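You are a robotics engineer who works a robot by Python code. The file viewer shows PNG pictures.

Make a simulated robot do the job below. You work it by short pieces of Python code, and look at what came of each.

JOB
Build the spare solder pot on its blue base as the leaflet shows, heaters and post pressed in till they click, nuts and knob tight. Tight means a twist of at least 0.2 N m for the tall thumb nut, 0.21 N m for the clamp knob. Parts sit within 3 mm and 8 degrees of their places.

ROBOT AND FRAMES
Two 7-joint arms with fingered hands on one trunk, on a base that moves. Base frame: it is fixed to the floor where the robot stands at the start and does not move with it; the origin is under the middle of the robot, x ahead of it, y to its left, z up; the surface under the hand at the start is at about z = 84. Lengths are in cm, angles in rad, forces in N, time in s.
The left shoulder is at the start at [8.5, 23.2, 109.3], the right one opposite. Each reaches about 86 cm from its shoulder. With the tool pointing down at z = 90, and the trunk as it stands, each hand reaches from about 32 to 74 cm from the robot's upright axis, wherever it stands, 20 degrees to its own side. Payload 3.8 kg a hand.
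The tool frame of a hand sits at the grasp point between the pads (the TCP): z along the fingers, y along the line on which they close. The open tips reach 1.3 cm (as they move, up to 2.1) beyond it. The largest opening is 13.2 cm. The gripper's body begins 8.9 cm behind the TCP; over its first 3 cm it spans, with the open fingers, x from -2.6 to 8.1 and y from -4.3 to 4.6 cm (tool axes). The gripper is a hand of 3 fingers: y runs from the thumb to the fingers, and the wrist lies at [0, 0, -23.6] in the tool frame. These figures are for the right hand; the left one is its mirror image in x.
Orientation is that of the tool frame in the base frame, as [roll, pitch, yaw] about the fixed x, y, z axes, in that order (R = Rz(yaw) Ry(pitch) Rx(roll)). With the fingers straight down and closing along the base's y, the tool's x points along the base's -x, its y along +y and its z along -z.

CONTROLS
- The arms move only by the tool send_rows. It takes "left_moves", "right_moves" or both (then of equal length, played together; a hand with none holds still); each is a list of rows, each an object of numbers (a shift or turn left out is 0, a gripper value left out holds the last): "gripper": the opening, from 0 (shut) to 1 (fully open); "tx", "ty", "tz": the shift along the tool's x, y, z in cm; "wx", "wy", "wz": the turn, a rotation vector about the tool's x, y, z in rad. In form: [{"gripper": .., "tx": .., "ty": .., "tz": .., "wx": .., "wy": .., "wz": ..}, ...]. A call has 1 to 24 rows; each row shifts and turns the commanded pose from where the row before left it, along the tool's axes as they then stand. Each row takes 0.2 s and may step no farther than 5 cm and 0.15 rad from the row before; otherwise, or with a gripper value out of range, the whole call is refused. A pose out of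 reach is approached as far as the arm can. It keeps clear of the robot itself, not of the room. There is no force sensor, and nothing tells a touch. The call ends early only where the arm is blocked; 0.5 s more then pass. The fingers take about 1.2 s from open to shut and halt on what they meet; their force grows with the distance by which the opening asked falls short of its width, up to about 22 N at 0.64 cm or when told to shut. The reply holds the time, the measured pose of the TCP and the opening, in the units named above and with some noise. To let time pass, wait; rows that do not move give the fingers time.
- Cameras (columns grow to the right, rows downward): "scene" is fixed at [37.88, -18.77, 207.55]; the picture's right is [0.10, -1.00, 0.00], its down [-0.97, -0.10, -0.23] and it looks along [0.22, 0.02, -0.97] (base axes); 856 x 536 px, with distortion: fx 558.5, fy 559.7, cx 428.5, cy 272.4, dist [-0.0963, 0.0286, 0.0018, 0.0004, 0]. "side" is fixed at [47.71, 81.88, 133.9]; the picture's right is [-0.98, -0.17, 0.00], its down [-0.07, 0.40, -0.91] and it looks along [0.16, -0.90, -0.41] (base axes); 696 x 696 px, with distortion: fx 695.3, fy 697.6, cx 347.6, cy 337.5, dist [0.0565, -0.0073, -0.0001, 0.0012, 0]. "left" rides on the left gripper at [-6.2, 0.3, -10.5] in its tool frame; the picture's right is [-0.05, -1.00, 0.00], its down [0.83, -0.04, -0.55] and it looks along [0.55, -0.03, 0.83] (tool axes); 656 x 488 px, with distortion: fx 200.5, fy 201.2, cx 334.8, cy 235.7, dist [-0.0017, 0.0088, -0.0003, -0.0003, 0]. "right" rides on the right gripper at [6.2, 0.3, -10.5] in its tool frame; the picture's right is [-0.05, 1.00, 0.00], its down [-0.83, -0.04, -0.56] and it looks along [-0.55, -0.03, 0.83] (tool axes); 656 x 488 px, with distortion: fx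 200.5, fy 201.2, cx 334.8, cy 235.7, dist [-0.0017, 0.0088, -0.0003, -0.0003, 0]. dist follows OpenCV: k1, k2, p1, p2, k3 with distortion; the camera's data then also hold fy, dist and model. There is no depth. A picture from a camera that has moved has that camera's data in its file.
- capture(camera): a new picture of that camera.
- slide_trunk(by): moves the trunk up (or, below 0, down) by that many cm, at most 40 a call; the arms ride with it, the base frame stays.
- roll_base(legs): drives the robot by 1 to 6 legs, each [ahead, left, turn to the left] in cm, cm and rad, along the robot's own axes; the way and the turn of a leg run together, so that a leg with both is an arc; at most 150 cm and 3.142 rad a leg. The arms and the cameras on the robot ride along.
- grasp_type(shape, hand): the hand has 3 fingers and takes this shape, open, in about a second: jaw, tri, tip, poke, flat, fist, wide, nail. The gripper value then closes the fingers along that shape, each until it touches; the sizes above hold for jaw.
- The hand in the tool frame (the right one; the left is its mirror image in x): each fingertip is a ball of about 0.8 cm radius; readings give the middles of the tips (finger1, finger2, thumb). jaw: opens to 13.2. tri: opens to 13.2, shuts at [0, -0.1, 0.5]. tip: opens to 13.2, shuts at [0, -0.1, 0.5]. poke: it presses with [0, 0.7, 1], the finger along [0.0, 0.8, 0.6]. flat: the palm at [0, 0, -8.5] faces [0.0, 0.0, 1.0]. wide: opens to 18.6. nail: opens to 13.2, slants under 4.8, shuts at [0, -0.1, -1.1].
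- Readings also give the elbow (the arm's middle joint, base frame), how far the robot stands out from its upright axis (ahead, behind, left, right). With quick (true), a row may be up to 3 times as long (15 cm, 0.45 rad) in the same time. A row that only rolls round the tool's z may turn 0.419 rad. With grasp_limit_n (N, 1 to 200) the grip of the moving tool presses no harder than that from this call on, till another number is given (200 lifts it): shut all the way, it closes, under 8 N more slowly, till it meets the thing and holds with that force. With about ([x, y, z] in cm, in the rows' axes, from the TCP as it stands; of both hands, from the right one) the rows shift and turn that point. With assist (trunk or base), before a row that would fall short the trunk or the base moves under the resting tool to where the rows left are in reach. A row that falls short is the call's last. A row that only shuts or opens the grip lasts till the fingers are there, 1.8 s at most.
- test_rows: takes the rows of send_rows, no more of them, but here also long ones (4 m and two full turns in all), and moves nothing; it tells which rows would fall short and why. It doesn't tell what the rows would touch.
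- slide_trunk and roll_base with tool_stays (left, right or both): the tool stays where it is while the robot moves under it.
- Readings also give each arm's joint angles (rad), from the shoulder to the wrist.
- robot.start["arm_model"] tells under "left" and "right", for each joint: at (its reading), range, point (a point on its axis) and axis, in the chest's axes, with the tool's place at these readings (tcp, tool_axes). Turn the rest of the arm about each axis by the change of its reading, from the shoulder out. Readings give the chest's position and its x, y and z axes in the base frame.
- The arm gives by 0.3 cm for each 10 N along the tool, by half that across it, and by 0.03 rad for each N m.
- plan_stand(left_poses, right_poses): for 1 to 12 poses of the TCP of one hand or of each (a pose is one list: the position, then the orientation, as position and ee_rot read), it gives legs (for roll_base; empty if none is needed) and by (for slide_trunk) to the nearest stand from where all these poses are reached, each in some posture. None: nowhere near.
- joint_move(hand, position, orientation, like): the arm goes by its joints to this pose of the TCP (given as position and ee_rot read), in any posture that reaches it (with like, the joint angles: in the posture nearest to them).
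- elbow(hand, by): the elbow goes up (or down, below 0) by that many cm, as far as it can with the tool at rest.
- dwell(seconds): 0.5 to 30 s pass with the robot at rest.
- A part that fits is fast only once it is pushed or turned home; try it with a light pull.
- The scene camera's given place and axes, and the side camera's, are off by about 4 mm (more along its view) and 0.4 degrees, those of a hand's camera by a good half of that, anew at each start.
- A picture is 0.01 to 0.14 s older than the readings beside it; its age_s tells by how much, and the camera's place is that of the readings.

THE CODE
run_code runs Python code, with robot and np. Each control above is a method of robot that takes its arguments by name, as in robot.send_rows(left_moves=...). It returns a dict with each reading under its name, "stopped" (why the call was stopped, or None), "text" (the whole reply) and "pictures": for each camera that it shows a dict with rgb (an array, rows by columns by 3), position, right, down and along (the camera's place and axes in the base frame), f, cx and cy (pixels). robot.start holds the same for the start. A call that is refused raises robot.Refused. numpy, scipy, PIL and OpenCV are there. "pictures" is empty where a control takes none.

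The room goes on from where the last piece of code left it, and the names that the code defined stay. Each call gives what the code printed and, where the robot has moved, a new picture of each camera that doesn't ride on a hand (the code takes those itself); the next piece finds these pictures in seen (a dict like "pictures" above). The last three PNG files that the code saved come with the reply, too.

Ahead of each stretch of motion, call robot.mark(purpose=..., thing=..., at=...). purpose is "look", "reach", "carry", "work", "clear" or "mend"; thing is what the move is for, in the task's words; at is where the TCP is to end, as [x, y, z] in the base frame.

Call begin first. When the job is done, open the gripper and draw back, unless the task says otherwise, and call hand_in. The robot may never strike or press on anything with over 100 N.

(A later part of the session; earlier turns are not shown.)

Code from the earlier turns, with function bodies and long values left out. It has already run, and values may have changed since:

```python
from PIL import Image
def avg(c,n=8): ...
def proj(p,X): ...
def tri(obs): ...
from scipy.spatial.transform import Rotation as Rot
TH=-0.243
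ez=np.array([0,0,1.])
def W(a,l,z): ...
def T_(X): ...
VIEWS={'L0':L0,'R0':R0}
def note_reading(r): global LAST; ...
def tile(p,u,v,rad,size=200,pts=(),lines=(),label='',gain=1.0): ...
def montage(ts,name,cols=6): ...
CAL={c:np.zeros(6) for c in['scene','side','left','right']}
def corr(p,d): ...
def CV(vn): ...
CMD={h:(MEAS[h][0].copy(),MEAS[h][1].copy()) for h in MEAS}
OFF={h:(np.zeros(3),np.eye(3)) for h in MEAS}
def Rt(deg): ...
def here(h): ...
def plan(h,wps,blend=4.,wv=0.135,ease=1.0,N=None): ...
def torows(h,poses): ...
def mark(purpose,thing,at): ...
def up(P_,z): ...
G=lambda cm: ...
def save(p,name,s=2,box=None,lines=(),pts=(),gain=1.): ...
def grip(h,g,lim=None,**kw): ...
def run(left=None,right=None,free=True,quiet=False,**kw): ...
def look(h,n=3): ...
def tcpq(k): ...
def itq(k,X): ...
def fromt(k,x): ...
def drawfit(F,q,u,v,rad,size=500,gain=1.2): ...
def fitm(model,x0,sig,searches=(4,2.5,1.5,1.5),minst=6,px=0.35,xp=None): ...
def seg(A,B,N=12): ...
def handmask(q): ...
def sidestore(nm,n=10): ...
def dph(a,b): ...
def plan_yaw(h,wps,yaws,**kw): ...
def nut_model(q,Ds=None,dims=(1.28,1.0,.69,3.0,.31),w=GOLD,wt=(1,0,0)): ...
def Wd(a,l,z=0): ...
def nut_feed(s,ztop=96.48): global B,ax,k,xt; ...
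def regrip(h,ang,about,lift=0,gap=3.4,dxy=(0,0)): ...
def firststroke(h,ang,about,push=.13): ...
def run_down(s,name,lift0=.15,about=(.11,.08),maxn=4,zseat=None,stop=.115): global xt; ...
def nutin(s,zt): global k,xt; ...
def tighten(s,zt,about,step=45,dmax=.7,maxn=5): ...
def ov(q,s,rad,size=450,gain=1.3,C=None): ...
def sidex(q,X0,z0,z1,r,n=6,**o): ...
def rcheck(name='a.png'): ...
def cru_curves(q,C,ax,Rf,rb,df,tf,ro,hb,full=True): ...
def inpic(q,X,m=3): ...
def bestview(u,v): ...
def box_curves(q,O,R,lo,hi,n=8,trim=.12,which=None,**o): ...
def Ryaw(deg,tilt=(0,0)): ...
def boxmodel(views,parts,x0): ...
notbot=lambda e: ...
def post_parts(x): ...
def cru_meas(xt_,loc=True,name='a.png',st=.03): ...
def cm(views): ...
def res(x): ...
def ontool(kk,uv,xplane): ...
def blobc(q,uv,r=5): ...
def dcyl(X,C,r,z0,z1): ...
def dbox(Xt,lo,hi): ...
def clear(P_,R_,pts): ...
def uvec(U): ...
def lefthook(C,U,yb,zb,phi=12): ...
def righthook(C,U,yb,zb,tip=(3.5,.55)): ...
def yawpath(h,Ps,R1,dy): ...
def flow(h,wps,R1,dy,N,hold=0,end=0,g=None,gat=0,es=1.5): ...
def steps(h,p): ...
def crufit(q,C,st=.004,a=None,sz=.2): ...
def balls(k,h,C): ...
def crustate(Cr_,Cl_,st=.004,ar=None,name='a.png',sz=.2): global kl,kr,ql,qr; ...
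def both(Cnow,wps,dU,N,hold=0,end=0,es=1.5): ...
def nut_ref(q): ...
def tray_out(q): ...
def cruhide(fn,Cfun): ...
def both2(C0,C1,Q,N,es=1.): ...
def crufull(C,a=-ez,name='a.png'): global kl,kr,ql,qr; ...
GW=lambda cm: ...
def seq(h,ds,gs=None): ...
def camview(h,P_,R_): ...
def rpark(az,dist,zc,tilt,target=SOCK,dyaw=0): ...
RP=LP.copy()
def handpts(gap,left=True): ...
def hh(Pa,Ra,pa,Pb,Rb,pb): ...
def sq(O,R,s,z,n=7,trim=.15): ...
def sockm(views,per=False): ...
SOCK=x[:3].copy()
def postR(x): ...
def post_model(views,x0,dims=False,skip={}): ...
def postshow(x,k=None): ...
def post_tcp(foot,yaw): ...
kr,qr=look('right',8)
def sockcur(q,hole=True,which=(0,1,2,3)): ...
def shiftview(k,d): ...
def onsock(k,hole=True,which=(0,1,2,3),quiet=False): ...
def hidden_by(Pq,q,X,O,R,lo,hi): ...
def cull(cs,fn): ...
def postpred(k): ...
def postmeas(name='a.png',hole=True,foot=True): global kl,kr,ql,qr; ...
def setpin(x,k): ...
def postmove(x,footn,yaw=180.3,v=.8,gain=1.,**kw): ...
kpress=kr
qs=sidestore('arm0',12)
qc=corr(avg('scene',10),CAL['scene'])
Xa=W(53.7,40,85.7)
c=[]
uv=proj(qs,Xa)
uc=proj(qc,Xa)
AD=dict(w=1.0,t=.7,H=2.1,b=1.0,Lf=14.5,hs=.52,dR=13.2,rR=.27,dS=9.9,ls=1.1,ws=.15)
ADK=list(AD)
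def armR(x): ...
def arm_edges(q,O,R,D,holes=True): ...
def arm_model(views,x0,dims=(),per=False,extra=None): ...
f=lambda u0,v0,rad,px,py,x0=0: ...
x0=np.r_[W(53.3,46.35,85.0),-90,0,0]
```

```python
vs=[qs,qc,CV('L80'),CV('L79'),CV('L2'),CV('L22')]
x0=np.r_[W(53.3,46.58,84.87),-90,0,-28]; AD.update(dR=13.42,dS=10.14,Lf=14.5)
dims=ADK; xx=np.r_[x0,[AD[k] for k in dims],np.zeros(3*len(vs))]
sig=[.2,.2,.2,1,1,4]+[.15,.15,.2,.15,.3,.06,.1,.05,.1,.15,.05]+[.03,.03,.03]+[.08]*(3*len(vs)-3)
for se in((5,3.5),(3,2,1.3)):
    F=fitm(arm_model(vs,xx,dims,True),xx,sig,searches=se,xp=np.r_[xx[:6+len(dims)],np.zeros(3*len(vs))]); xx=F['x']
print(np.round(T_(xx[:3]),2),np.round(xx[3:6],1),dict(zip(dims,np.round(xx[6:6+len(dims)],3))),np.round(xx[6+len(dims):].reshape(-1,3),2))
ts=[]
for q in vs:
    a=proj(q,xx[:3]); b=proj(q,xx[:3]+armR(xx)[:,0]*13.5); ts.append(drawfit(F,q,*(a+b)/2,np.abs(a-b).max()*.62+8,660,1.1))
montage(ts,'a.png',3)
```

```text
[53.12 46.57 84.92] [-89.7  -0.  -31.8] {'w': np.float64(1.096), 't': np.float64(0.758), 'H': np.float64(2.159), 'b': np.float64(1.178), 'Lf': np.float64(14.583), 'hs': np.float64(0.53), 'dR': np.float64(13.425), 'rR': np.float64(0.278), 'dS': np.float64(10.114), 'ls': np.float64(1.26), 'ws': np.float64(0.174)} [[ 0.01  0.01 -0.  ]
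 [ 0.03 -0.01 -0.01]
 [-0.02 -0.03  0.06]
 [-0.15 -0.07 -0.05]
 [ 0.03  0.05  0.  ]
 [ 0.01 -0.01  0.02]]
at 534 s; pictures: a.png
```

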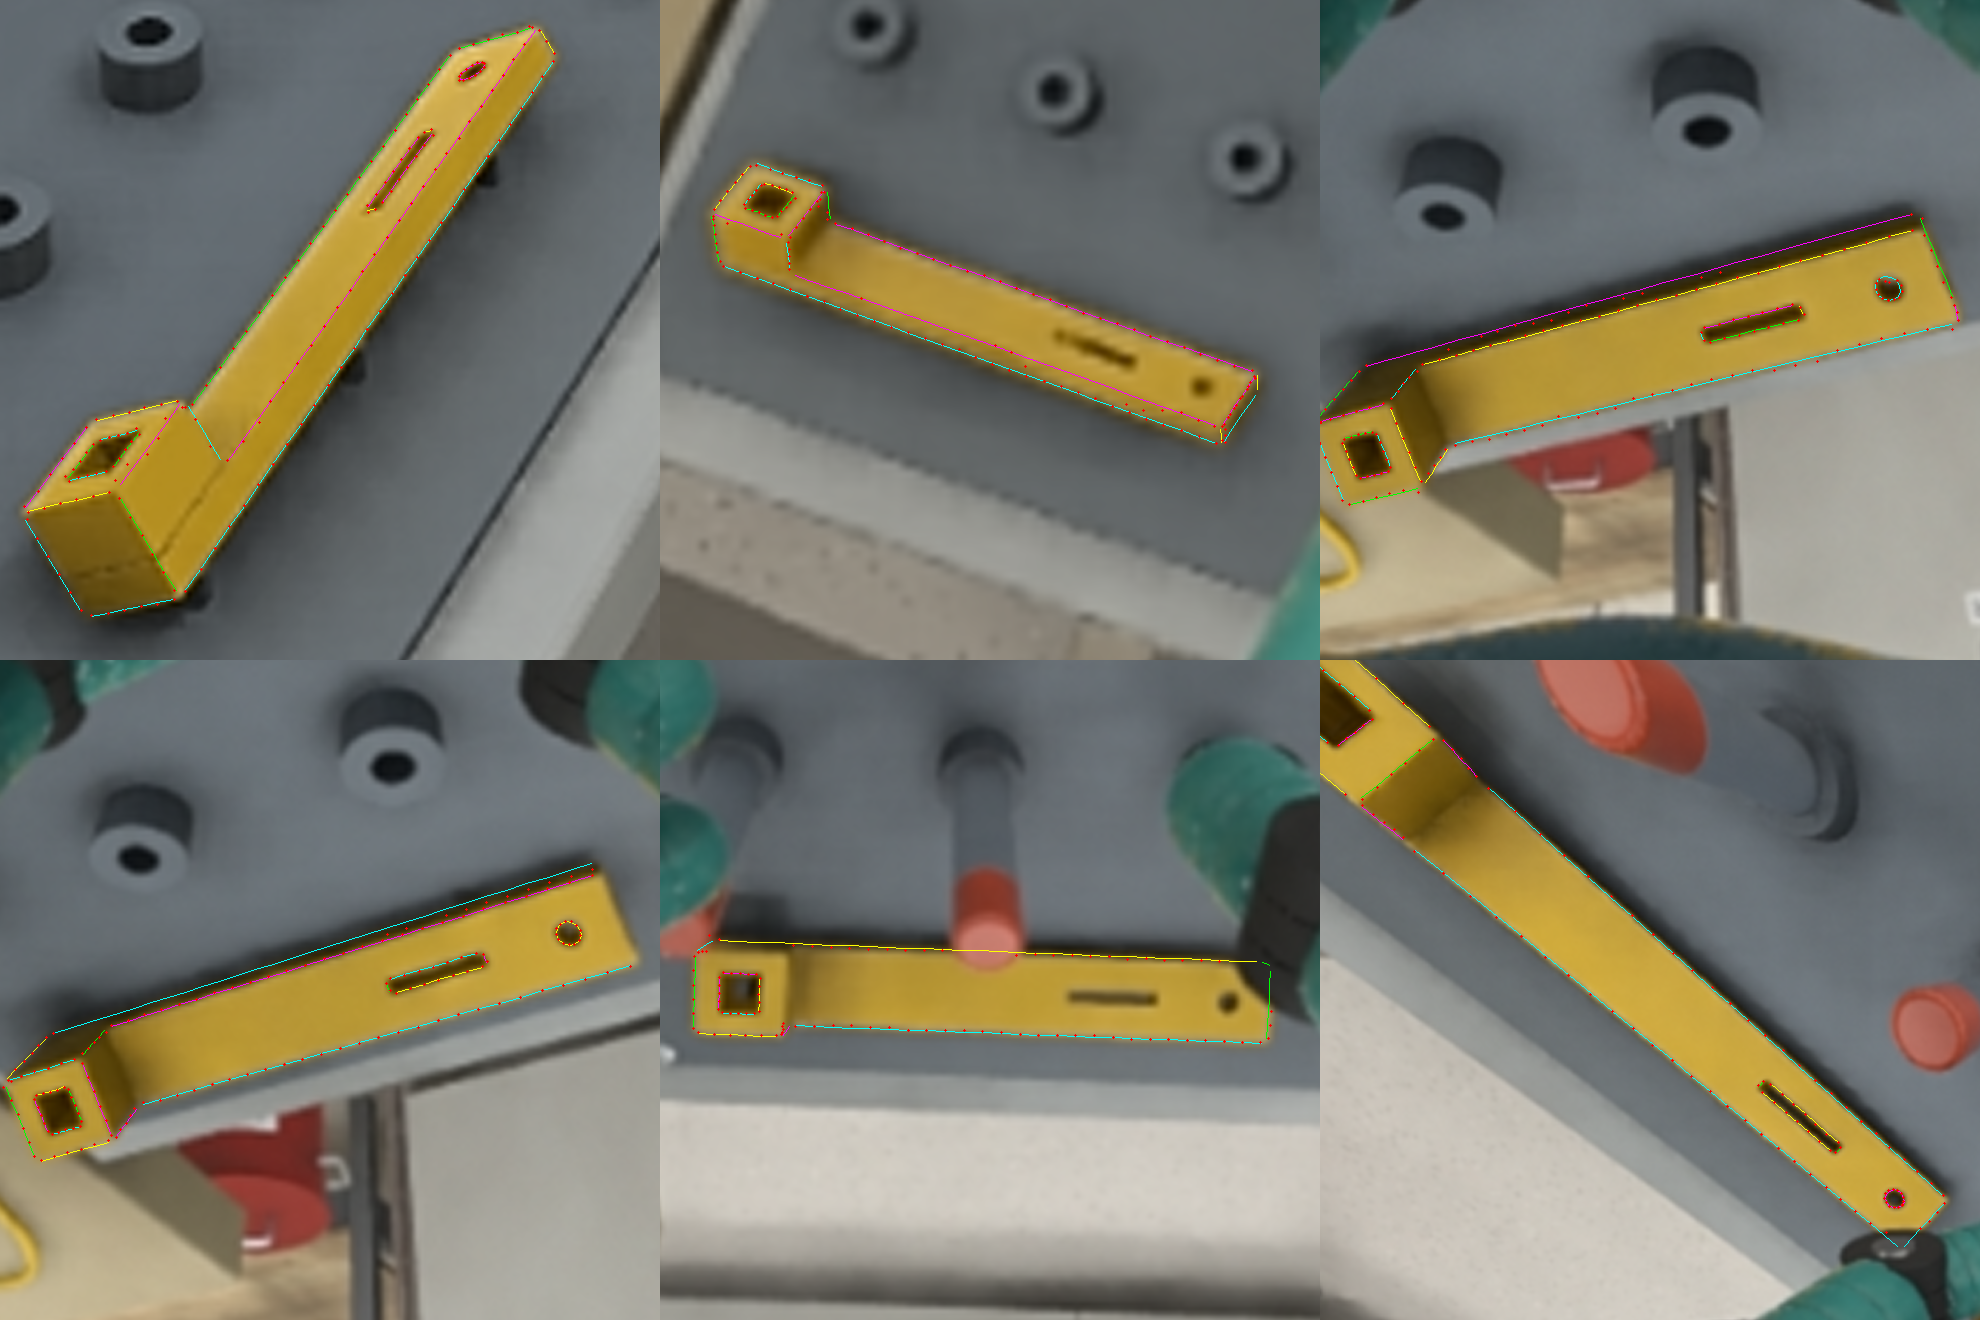

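```python
AD.update({k:float(v) for k,v in zip(dims,xx[6:6+len(dims)])}); XA=xx[:6].copy()
# hand in the arm's frame: tool y toward the free end (+x), tool z down (-z), pitched 5 deg so the thumb sits lower
def hand_in_arm(pitch=5,zf=1.72):
    Rl=np.array([[0,1,0],[1,0,0],[0,0,-1.]]).T   # columns: tool x,y,z
    Rl=Rot.from_euler('y',-pitch,degrees=True).as_matrix()@Rl
    f=Rl@np.array([0,1.85,.5]); t=Rl@np.array([0,-1.9,.4]); P_=np.array([-(f[0]+t[0])/2,0,zf-f[2]]); return P_,Rl,f+P_,t+P_
Pl,Rl,f_,t_=hand_in_arm(); print(np.linalg.det(Rl),f_,t_)
Ra=armR(XA); Pg=XA[:3]+Ra@Pl; Rg=Ra@Rl
print(np.round(T_(Pg),2),np.round(T_(Rg[:,2]),2),np.round(T_(Rg[:,1]),2),'cam',np.round(T_(Pg+Rg@[-6.2,.3,-10.5]),1))
Ph=Pg-3.5*Rg[:,2]
z0=here('left')[1][:,2]
pl=flow('left',[dict(d=-1.0*z0,v=1.2,b=.3),dict(d=7.2*ez,v=3.2,b=3),dict(p=W(60,8,103.5),v=5,b=6),dict(p=Pg-9*Rg[:,2]+Wd(0,-3,1),v=5,b=5),dict(p=Ph,v=3)],Rg,285.5,24,hold=4,end=1)
print(steps('left',pl))
Pb,Rb=here('right'); hp=handpts(4.4)
for a in pl:
    Pa,Ra_=a[0]+OFF['left'][0],OFF['left'][1]@a[1]; c2=clear(Pa,Ra_,hp); X=Pa+hp[:,:3]@Ra_.T
    print(np.round(T_(Pa),1),c2['tray'],c2['nuts'],c2['stand'],c2['table'],'post',round((dcyl(X,SOCK,.8,85,99.4)-hp[:,3]).min(),1),hh(Pa,Ra_,hp,Pb,Rb,RP))
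print(robot.test_rows(left_moves=torows('left',pl))['text'])
print(robot.test_rows(left_moves=torows('left',pl[1::2]+[(Pg-OFF['left'][0],OFF['left'][1].T@Rg,None)]))['text'])
```

```text
1.0000000000000004 [1.87222285 0.         1.72      ] [-1.87222285  0.          1.49278543]
[54.2  46.59 86.67] [-0.52 -0.09 -0.85] [ 0.05 -1.    0.07] cam [54.4 47.2 98.8]
(np.float64(3.79), np.float64(0.284))
[ 61.3 -17.1  95.5] 1.6 4.6 23.6 10.0 post 1.2 4.6
[ 61.2 -17.   97. ] 1.9 5.3 23.6 11.5 post 1.2 4.5
[ 61.2 -17.   99.5] 3.6 6.5 23.6 13.9 post 1.2 5.0
[ 61.2 -16.7 101.9] 5.6 7.8 23.3 16.3 post 2.1 5.9
[ 61.1 -14.  103.3] 6.7 7.7 20.5 17.8 post 3.2 7.8
[ 60.9 -10.2 103.3] 6.9 7.4 16.2 17.9 post 5.8 11.0
[ 60.7  -6.4 103.4] 7.0 8.0 12.8 18.0 post 9.2 14.2
[ 60.5  -2.6 103.4] 7.0 7.5 10.7 18.1 post 11.9 16.3
[ 60.3   1.2 103.4] 7.0 6.1 9.6 18.1 post 14.4 19.1
[ 60.2   4.9 103.4] 7.0 5.8 6.4 18.0 post 16.9 23.0
[ 60.    8.7 103.1] 6.7 5.4 5.9 17.6 post 19.6 24.8
[ 59.9  12.4 102.5] 7.8 5.0 5.6 16.8 post 22.9 27.0
[ 59.8  16.1 101.7] 10.0 6.6 5.6 15.8 post 26.7 29.8
[ 59.6  19.8 100.8] 13.1 9.5 6.3 14.8 post 31.1 33.5
[ 59.5  23.5 100. ] 17.1 13.4 7.4 13.7 post 35.8 37.8
[59.4 27.2 99.2] 21.6 17.8 7.7 12.7 post 40.3 42.2
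[59.3 30.9 98.3] 25.3 21.6 7.5 11.8 post 44.7 46.6
[59.2 34.6 97.5] 27.8 24.1 7.6 11.0 post 46.9 50.2
[59.1 38.3 96.7] 30.0 26.3 7.5 10.2 post 49.4 52.3
[58.9 41.9 95.7] 32.5 28.6 7.9 9.4 post 52.2 54.6
[58.3 44.4 94.2] 34.3 30.2 9.1 8.2 post 54.3 56.3
[57.5 45.7 92.5] 35.4 31.1 10.7 6.9 post 55.6 57.3
[56.5 46.5 90.6] 36.3 32.0 11.3 4.9 post 56.6 58.2
[56.  46.9 89.6] 36.7 32.4 11.8 4.0 post 57.0 58.7
every row is in reach
left fingertips at the last pose, as now bent (base frame): [[64.4, 31.9, 90.3], [66.2, 30.5, 89.1], [65.8, 33.0, 89.7]]
every row is in reach
left fingertips at the last pose, as now bent (base frame): [[62.6, 32.0, 87.3], [64.4, 30.6, 86.2], [64.0, 33.1, 86.8]]
at 534 s; pictures: scene, side
```

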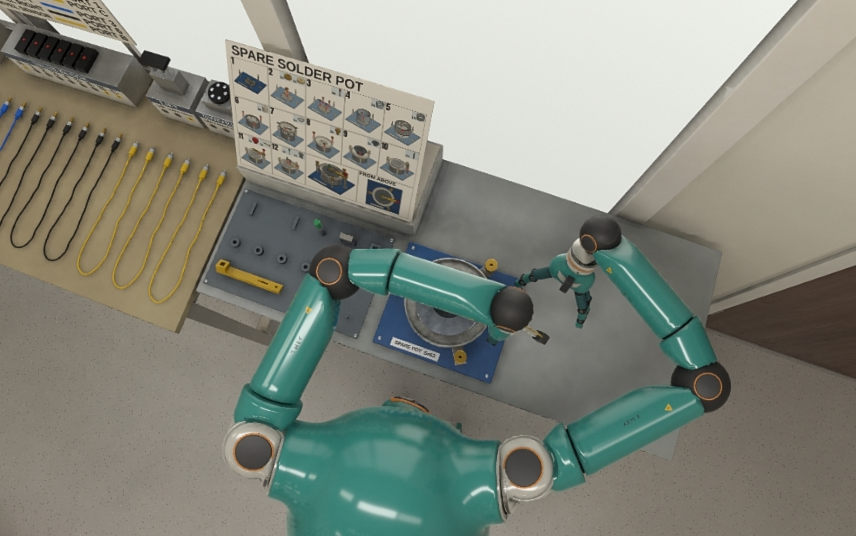

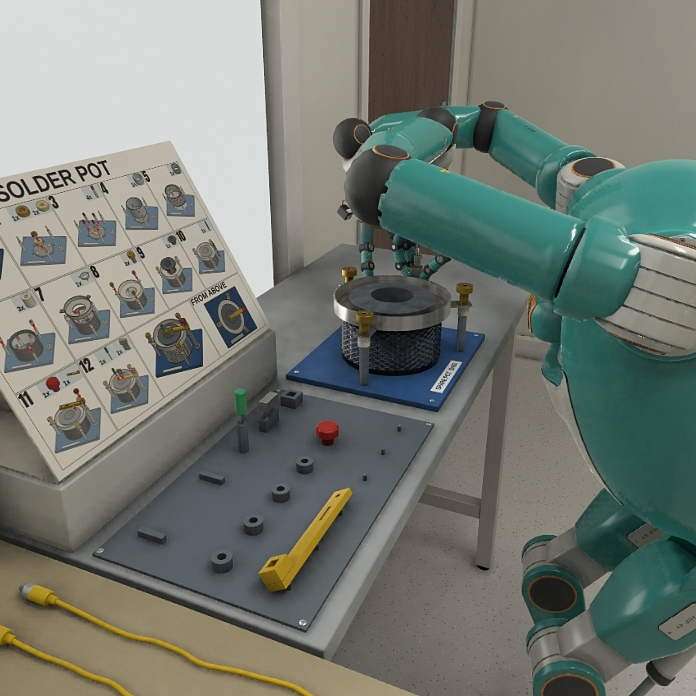

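```python
mark('clear','post',here('left')[0]+8*ez)
grip('left',G(3.9))
mark('reach','yellow arm',Ph)
run(left=pl,quick=True)
kl,ql=look('left',6); qs=sidestore('arm1',8); kr,qr=look('right',8); kPostR=kr
F=fitm(arm_model([ql],XA),XA,[.3,.3,.3,.5,.5,.7],searches=(6,4,2,1.3)); xa=F['x']; print(np.round(T_(xa[:3]),2),np.round(xa[3:6],1),LAST['left_fingertips'])
uv=proj(ql,xa[:3]); montage([drawfit(F,ql,uv[0]-60,uv[1]+20,170,900,1.1),tile(qr,290,290,100,900,gain=1.3)],'a.png')
```

```text
left gap 4.04 tips [[-1.19, 2.76, 0.54], [1.2, 2.76, 0.49], [-0.01, -2.78, 0.35]]
left T [56.22 46.83 89.91] yaw -177.0 lean [-0.5264 -0.0912] meas-cmd [ 0.37 -0.2   0.24] gap 4.0 q [2.21, 1.38, -2.0, 1.26, -1.06, 1.84, 1.57]
[53.25 46.46 85.02] [-89.8   0.1 -32. ] [[-1.19, 2.76, 0.54], [1.2, 2.76, 0.49], [0.03, -2.82, 0.39]]
at 541 s; pictures: scene, side, a.png
```

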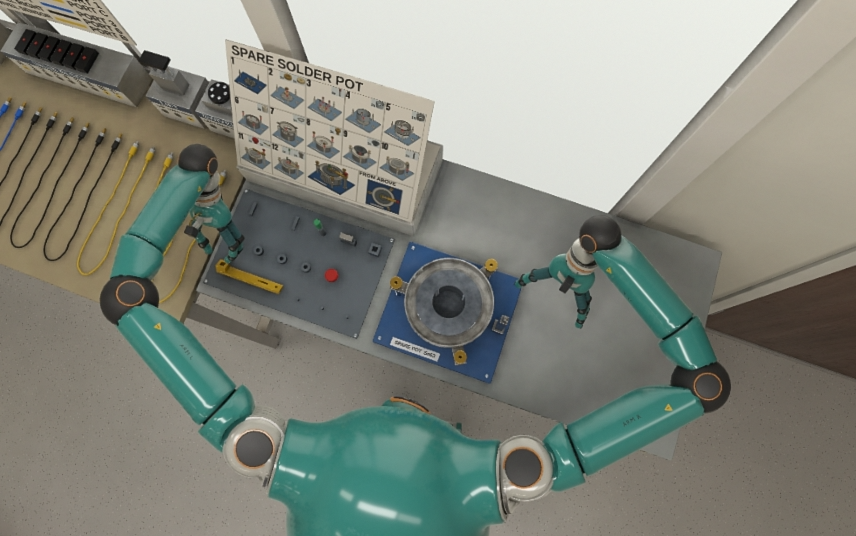

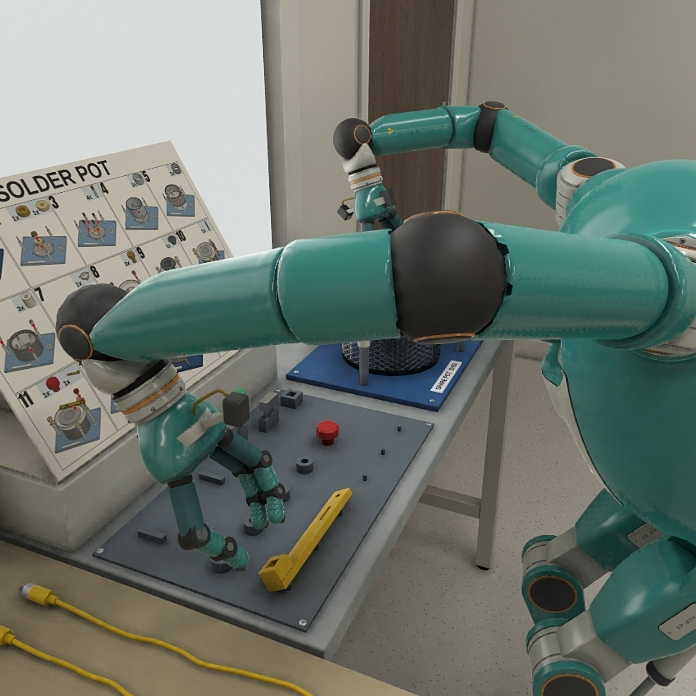

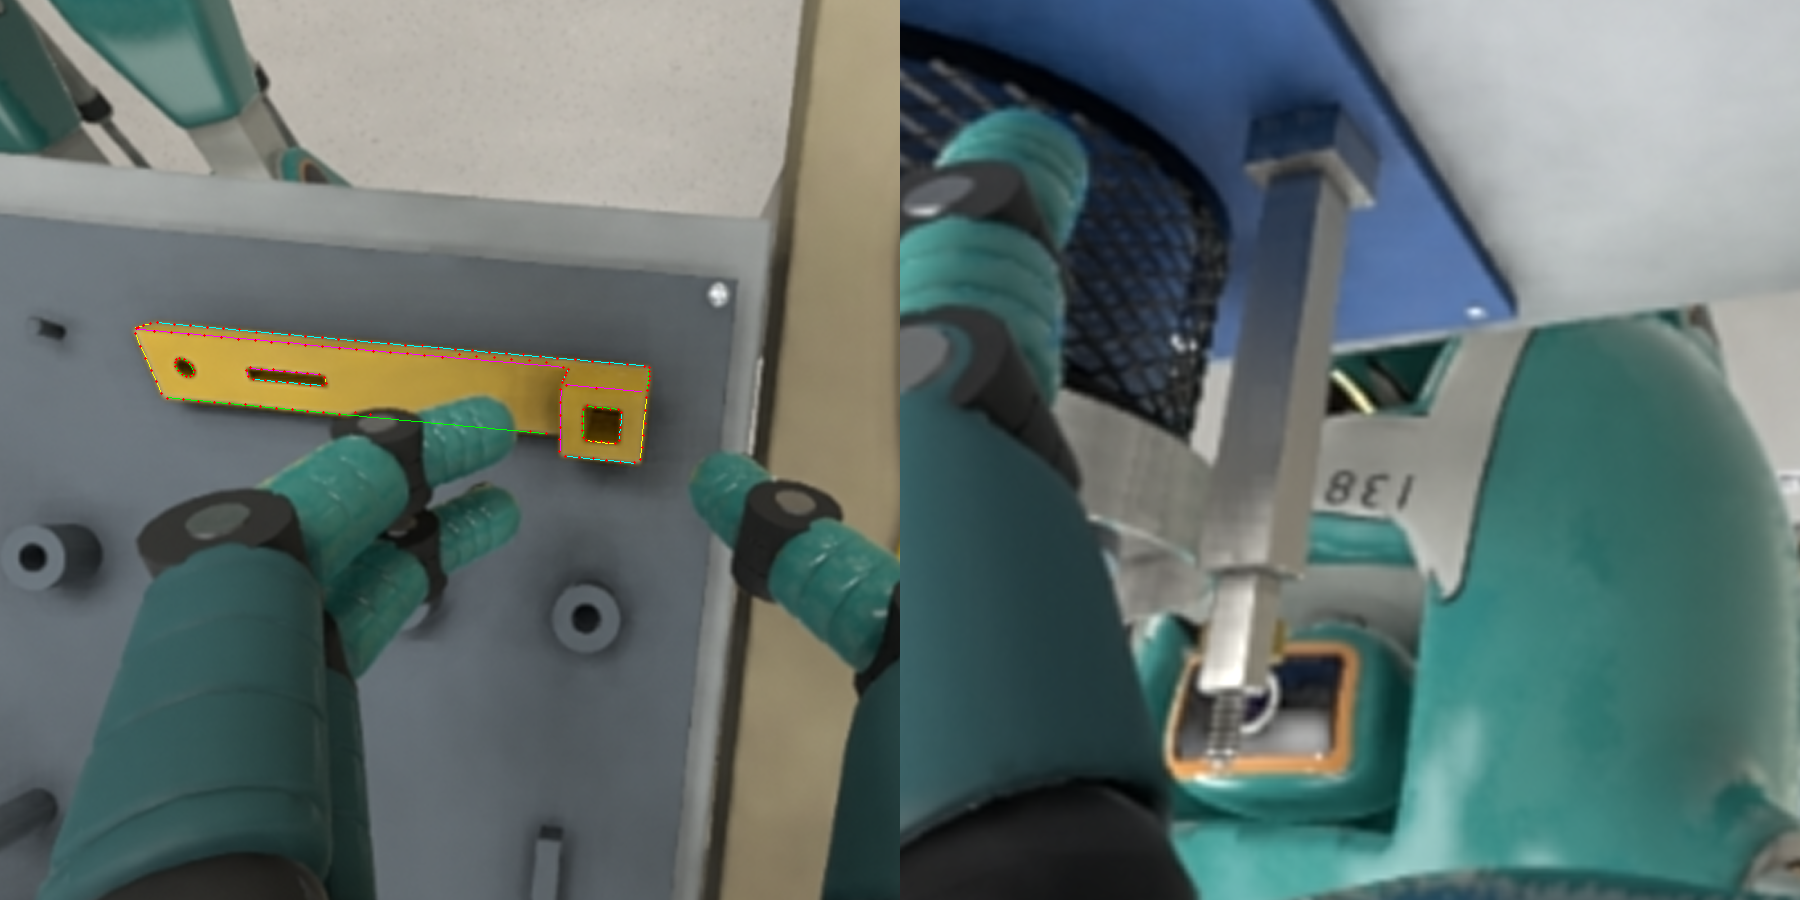

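```python
Ra=armR(xa); Pg=xa[:3]+Ra@Pl; Rg=Ra@Rl; P_,R_=tcpq(kl)
mark('reach','yellow arm',Pg)
d=Pg-P_; zt=Rg[:,2]
run(left=plan('left',[dict(d=d-1.5*zt,R=OFF['left'][1]@(Rg@R_.T)@CMD['left'][1],v=1.2,b=.5),dict(d=1.5*zt,v=.9)],ease=.5),free=False)
kl,ql=look('left',6); qs=sidestore('arm2',8)
F=fitm(arm_model([ql],xa),xa,[.3,.3,.3,.5,.5,.7],searches=(5,3,2,1.3)); xa2=F['x']; print(np.round(T_(xa2[:3]),2),np.round(xa2[3:6],1))
def tips_in_arm(k,x): return [np.round(armR(x).T@(fromt(k,t)-x[:3]),2).tolist() for t in LAST['left_fingertips']]
print(tips_in_arm(kl,xa2))
uv=proj(ql,xa2[:3]); us=proj(qs,XA[:3]); montage([drawfit(F,ql,uv[0]-30,uv[1]+20,130,900,1.1),tile(qs,us[0]-8,us[1]-20,50,900,gain=1.3)],'a.png')
```

```text
left T [54.28 46.54 86.66] yaw -177.1 lean [-0.5269 -0.0887] meas-cmd [ 0.31 -0.13  0.13] gap 4.0 q [2.16, 1.43, -2.01, 1.37, -1.07, 1.76, 1.6]
[53.17 46.54 84.96] [-89.9   0.3 -31.8]
[[2.8, -1.14, 1.74], [2.79, 1.25, 1.79], [-2.78, 0.07, 1.38]]
at 542 s; pictures: scene, side, a.png
```

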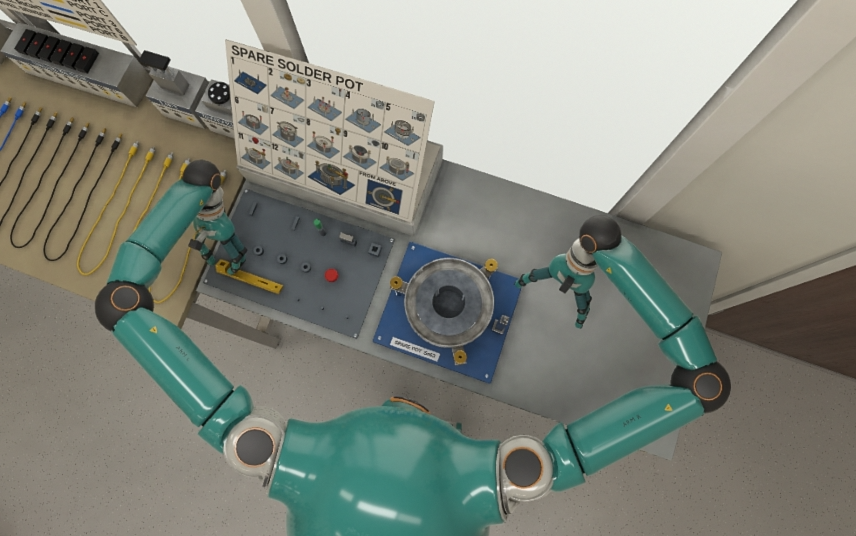

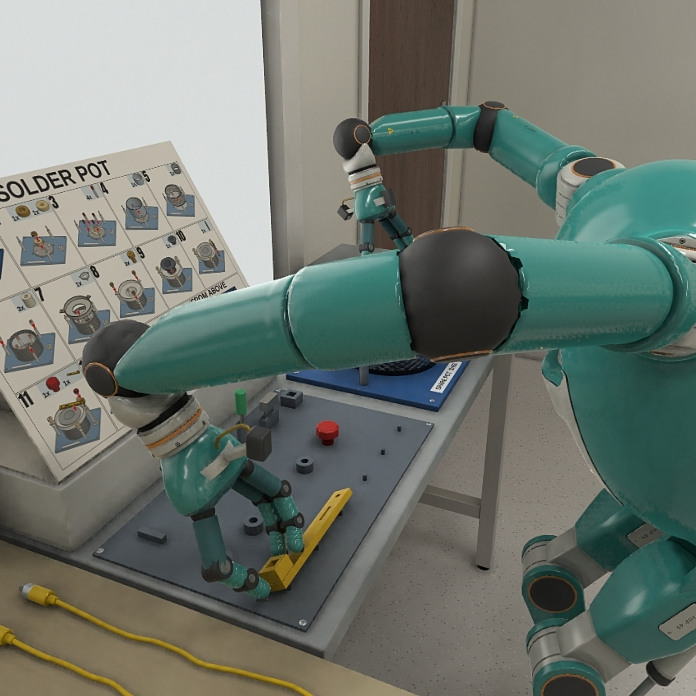

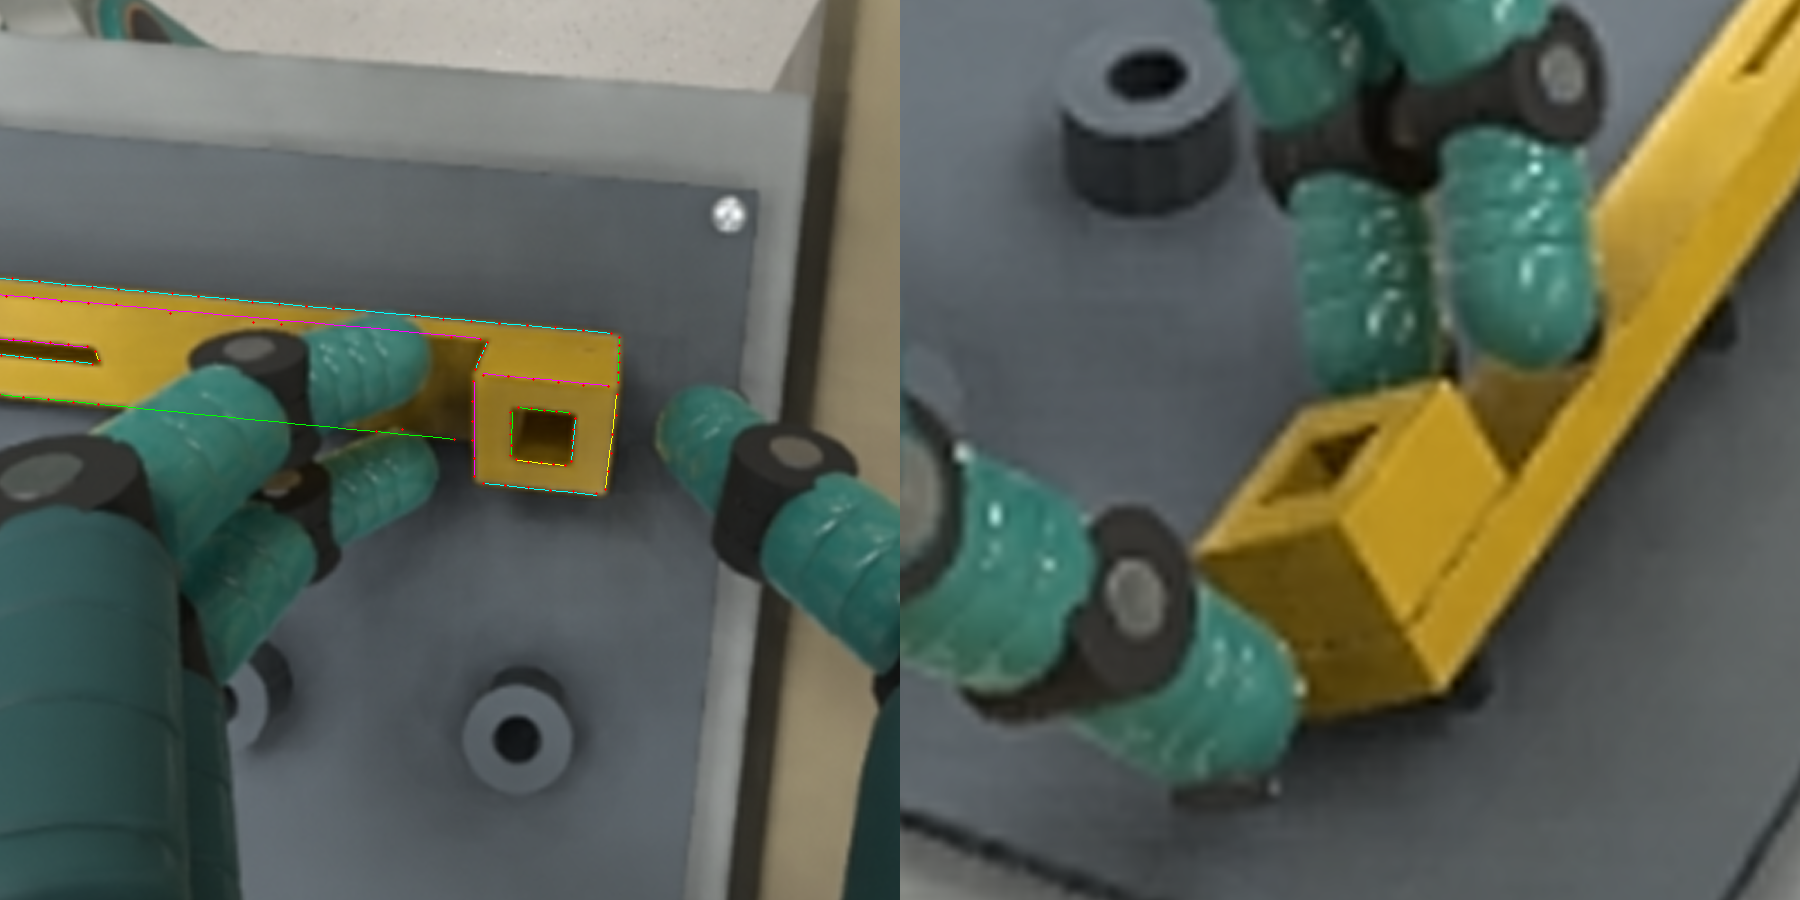

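```python
grip('left',0,lim=200)
def armpose(R):
    e=Rot.from_matrix(Rot.from_euler('z',-TH).as_matrix()@R).as_euler('ZYX',degrees=True); return e
def setarm(x,k):
    P_,R_=tcpq(k); AIN.update(O=itq(k,x[:3]),R=R_.T@armR(x))
def armpred(k):
    P_,R_=tcpq(k); return np.r_[P_+R_@AIN['O'],armpose(R_@AIN['R'])]
AIN={}; setarm(xa2,kl); A0=dict(AIN)
def armfit(k,sig=(.3,.3,.3,3,3,3),se=(6,4,2,1.3),more=()):
    q=CV(k); x0=armpred(k); F=fitm(arm_model([q]+list(more),x0),x0,sig,searches=se[:2]); F=fitm(arm_model([q]+list(more),F['x']),F['x'],sig,searches=se[2:],xp=x0); x=F['x']; setarm(x,k)
    print(k,'arm',np.round(T_(x[:3]),2),np.round(x[3:6],1),'in tool',np.round(AIN['O'],2),'rel rot deg',np.round(np.degrees(Rot.from_matrix(A0['R'].T@AIN['R']).as_rotvec()),1),'tips',tips_in_arm(k,x)); return F,x
kl,ql=look('left',4); F,xa=armfit(kl)
mark('carry','yellow arm',here('left')[0]+2.2*ez)
run(left=plan('left',[dict(d=2.2*ez+Wd(.3,0),v=.9)],ease=.7))
kl,ql=look('left',6); qs=sidestore('arm3',6); F,xa=armfit(kl)
uv=proj(ql,xa[:3]); us=proj(qs,xa[:3]); montage([drawfit(F,ql,uv[0]-50,uv[1]+20,150,900,1.1),tile(qs,us[0]+20,us[1]-40,75,900,gain=1.3)],'a.png')
```

```text
left gap 2.03 tips [[-1.21, 1.84, 0.51], [1.16, 1.89, 0.55], [0.05, -1.73, 0.4]]
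L264 arm [53.24 46.54 84.93] [-89.6   0.3 -30.6] in tool [ 0.02 -0.17  2.04] rel rot deg [ 1.2 -0.2  0.2] tips [[1.86, -1.2, 1.73], [1.92, 1.17, 1.64], [-1.7, 0.06, 1.49]]
left T [54.66 46.54 88.97] yaw -177.0 lean [-0.5261 -0.0882] meas-cmd [ 0.39 -0.13  0.24] gap 2.06 q [2.22, 1.42, -2.03, 1.35, -1.06, 1.8, 1.6]
L265 arm [53.63 46.51 87.21] [-89.5   1.2 -30.3] in tool [ 0.06 -0.16  2.04] rel rot deg [1.5 0.6 0.8] tips [[1.81, -1.24, 1.76], [1.9, 1.13, 1.66], [-1.71, 0.02, 1.61]]
at 545 s; pictures: scene, side, a.png
```

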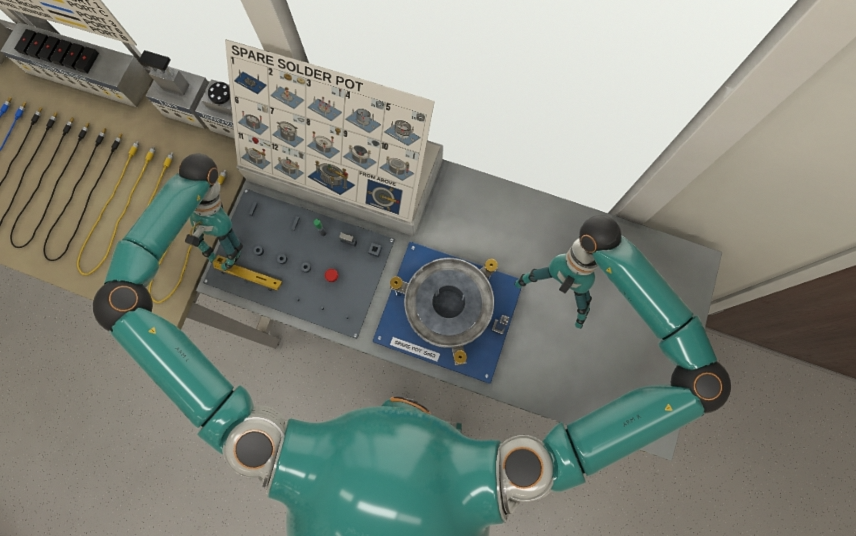

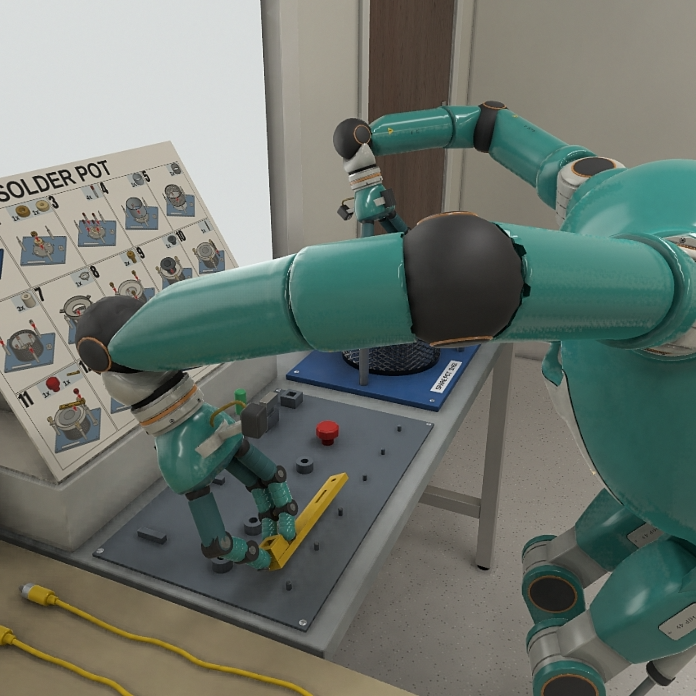

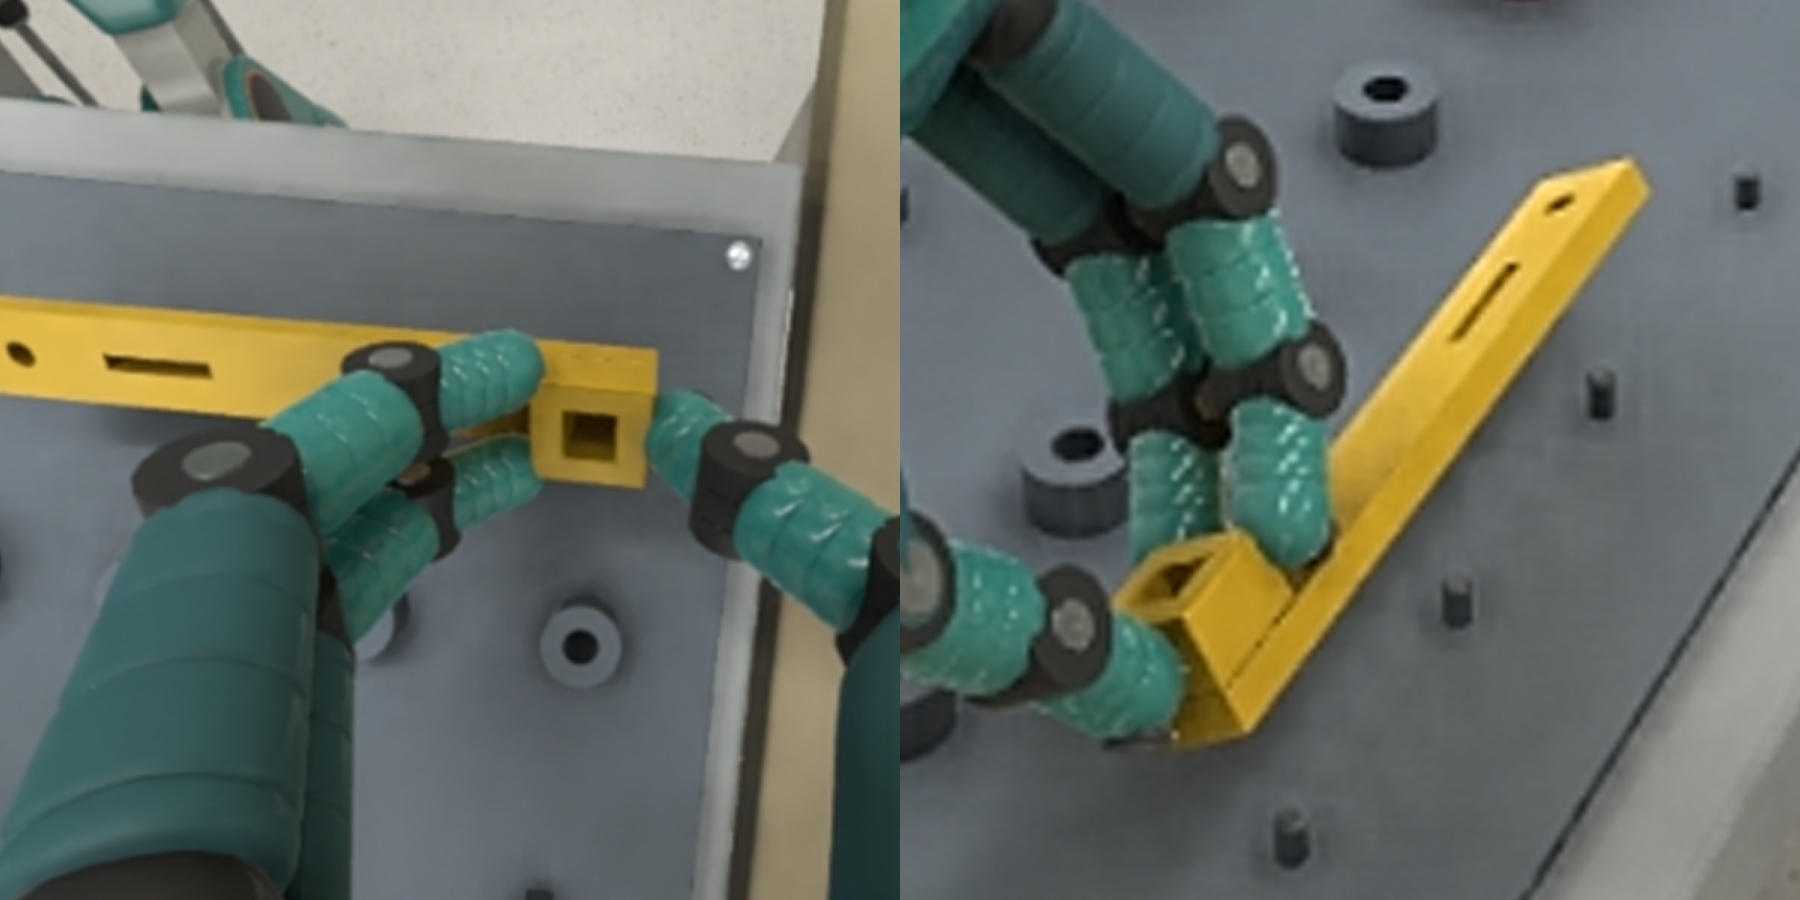

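```python
def arm_tcp(O,yaw=90.3,pitch=0):
    Ra=armR(np.r_[0,0,0,yaw,pitch,0]); Rh=Ra@AIN['R'].T; return O-Rh@AIN['O'],Rh
Ph,Rh=arm_tcp(up(SOCK,100.2)); print(np.round(T_(Ph),2),np.degrees(Rot.from_matrix(Rh@Rt(0).T).as_euler('xyz')))
pl=flow('left',[dict(p=W(57.5,42,97),v=3.,b=5),dict(p=W(61.5,20,103.6),v=4.2,b=8),dict(p=up(Ph,103.4)+Wd(0,5),v=4.2,b=3),dict(p=Ph,v=2.2)],Rh,-182,24,hold=1,end=2)
print(steps('left',pl))
Pb,Rb=here('right'); hp=handpts(2.2)
for a in pl:
    Pa,Ra_=a[0]+OFF['left'][0],OFF['left'][1]@a[1]; O=Pa+Ra_@AIN['O']; Rm=Ra_@AIN['R']
    pts=np.array([np.r_[AIN['O']+AIN['R']@[s,y,0],0.] for s in np.linspace(-1.2,14.6,12) for y in(-1.1,1.1)]); c=clear(Pa,Ra_,pts); c2=clear(Pa,Ra_,hp)
    print(np.round(T_(O),1),'tip',np.round(T_(O+14.6*Rm[:,0]),1),'base x %.1f y %.1f'%tuple((O+14.6*Rm[:,0])[:2]),c['tray'],c['nuts'],'hand',c2['stand'],hh(Pa,Ra_,hp,Pb,Rb,RP))
print(robot.test_rows(left_moves=torows('left',pl))['text']); print(LAST['chest position'])
# chest front by triangulation: orange-framed sensor
```

```text
[ 61.71 -17.02 102.24] [ 5.29370685 -2.94383679 -0.46343805]
(np.float64(3.39), np.float64(0.163))
[54.  45.9 88.2] tip [54.1 31.3 87.9] base x 60.1 y 17.4 27.9 24.3 hand 12.8 58.4
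[54.7 44.9 90.2] tip [54.  30.3 89.9] base x 59.7 y 16.4 26.8 22.9 hand 12.1 57.1
[55.4 43.8 92.3] tip [52.4 29.5 92. ] base x 58.0 y 16.1 26.3 22.4 hand 11.1 55.6
[56.  42.5 94. ] tip [50.8 28.8 94. ] base x 56.3 y 15.8 25.9 22.2 hand 9.8 53.9
[56.8 40.3 95.7] tip [49.5 27.6 96.1] base x 54.7 y 14.9 25.1 21.7 hand 8.6 51.4
[57.5 37.3 97. ] tip [48.3 26.  97.7] base x 53.1 y 13.6 24.0 21.1 hand 7.8 48.1
[58.1 34.2 97.9] tip [47.3 24.5 99.2] base x 51.8 y 12.4 23.2 20.9 hand 7.3 45.0
[58.8 31.1 98.9] tip [ 46.6  23.3 100.7] base x 50.8 y 11.4 22.7 20.4 hand 6.9 42.2
[59.5 28.  99.8] tip [ 46.2  22.2 102.2] base x 50.2 y 10.4 22.0 18.9 hand 6.5 39.8
[ 60.1  24.8 100.7] tip [ 46.2  21.2 103.5] base x 50.0 y 9.5 20.2 16.6 hand 6.3 37.3
[ 60.6  21.5 101.3] tip [ 46.4  20.3 104.6] base x 49.9 y 8.5 17.4 13.7 hand 6.3 33.8
[ 60.9  18.2 101.6] tip [ 46.9  19.2 105.4] base x 50.1 y 7.4 14.2 10.5 hand 6.6 30.2
[ 61.2  14.8 101.8] tip [ 47.6  18.1 105.9] base x 50.6 y 6.2 11.2 7.6 hand 7.0 26.9
[ 61.3  11.3 101.8] tip [ 48.5  16.9 106. ] base x 51.2 y 4.7 8.4 5.3 hand 6.8 23.9
[ 61.5   7.9 101.7] tip [ 49.8  15.5 105.9] base x 52.1 y 3.1 6.4 4.8 hand 6.4 21.4
[ 61.6   4.4 101.6] tip [ 51.3  13.9 105.7] base x 53.1 y 1.2 6.0 5.3 hand 6.7 18.5
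[ 61.6   0.9 101.6] tip [ 53.   12.1 105.2] base x 54.4 y -1.0 6.0 6.4 hand 8.8 15.8
[ 61.7  -2.7 101.5] tip [ 54.9   9.9 104.6] base x 55.7 y -3.6 6.0 7.2 hand 10.5 13.6
[ 61.7  -6.2 101.4] tip [ 56.9   7.4 103.8] base x 57.0 y -6.5 6.1 7.4 hand 12.9 11.5
[ 61.7  -9.7 101.4] tip [ 58.9   4.5 102.8] base x 58.3 y -9.8 6.1 6.8 hand 15.8 10.1
[ 61.7 -12.6 101.1] tip [ 61.    2.  101.5] base x 59.7 y -12.7 6.0 6.1 hand 18.3 9.7
[ 61.7 -14.4 100.8] tip [ 61.6   0.2 100.8] base x 59.9 y -14.6 5.8 6.7 hand 19.4 9.2
[ 61.7 -16.1 100.4] tip [ 61.6  -1.5 100.4] base x 59.5 y -16.3 5.4 7.9 hand 20.8 8.7
[ 61.7 -17.  100.2] tip [ 61.6  -2.4 100.2] base x 59.3 y -17.1 5.2 8.5 hand 21.5 8.5
every row is in reach
left fingertips at the last pose, as now bent (base frame): [[57.1, -29.8, 101.9], [54.8, -29.2, 101.9], [55.1, -32.9, 101.7]]
[23.86, -12.11, 107.63]
at 545 s; pictures: scene, side
```

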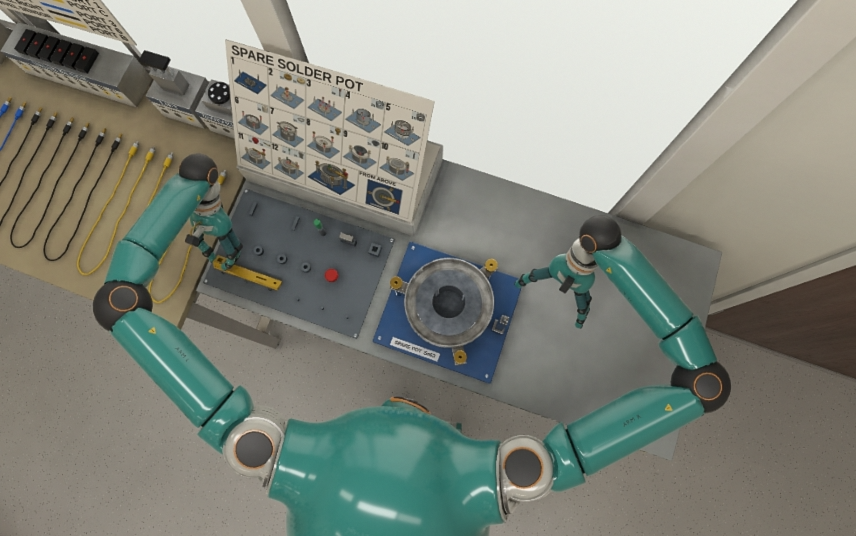

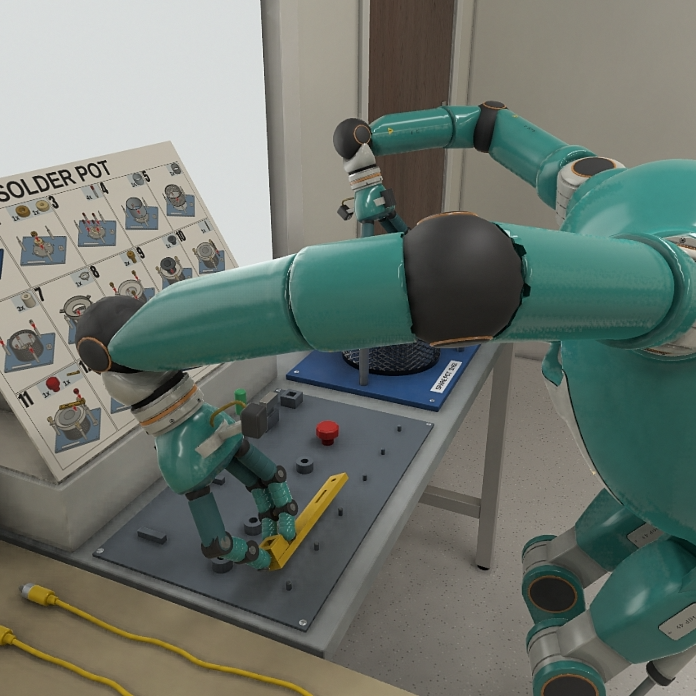

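```python
mark('carry','yellow arm',Ph)
run(left=pl,quick=True)
kl,ql=look('left',6); kr,qr=look('right',8); qs=sidestore('arm4',8); F,xa=armfit(kl)
im=Image.new('RGB',(1968,732)); im.paste(save(ql,None,1.5,lines=[proj(c[0],c[1]) for c in F['cur']]),(0,0)); im.paste(save(qr,None,1.5),(984,0)); im.save('a.png'); print(kl,kr,LAST['left_fingertips'])
```

```text
left T [ 61.45 -16.88 102.  ] yaw -0.5 lean [0.0323 0.0961] meas-cmd [ 0.13  0.   -0.  ] gap 2.06 q [2.59, 0.18, -1.35, 1.24, -1.13, 1.69, -0.19]
L266 arm [ 61.47 -16.84  99.95] [89.9  0.3 -0.5] in tool [ 0.05 -0.15  2.04] rel rot deg [1.2 0.6 0.4] tips [[1.82, -1.23, 1.76], [1.89, 1.14, 1.67], [-1.71, 0.01, 1.62]]
L266 R267 [[-1.21, 1.84, 0.51], [1.16, 1.89, 0.55], [0.01, -1.69, 0.26]]
at 550 s; pictures: scene, side, a.png
```

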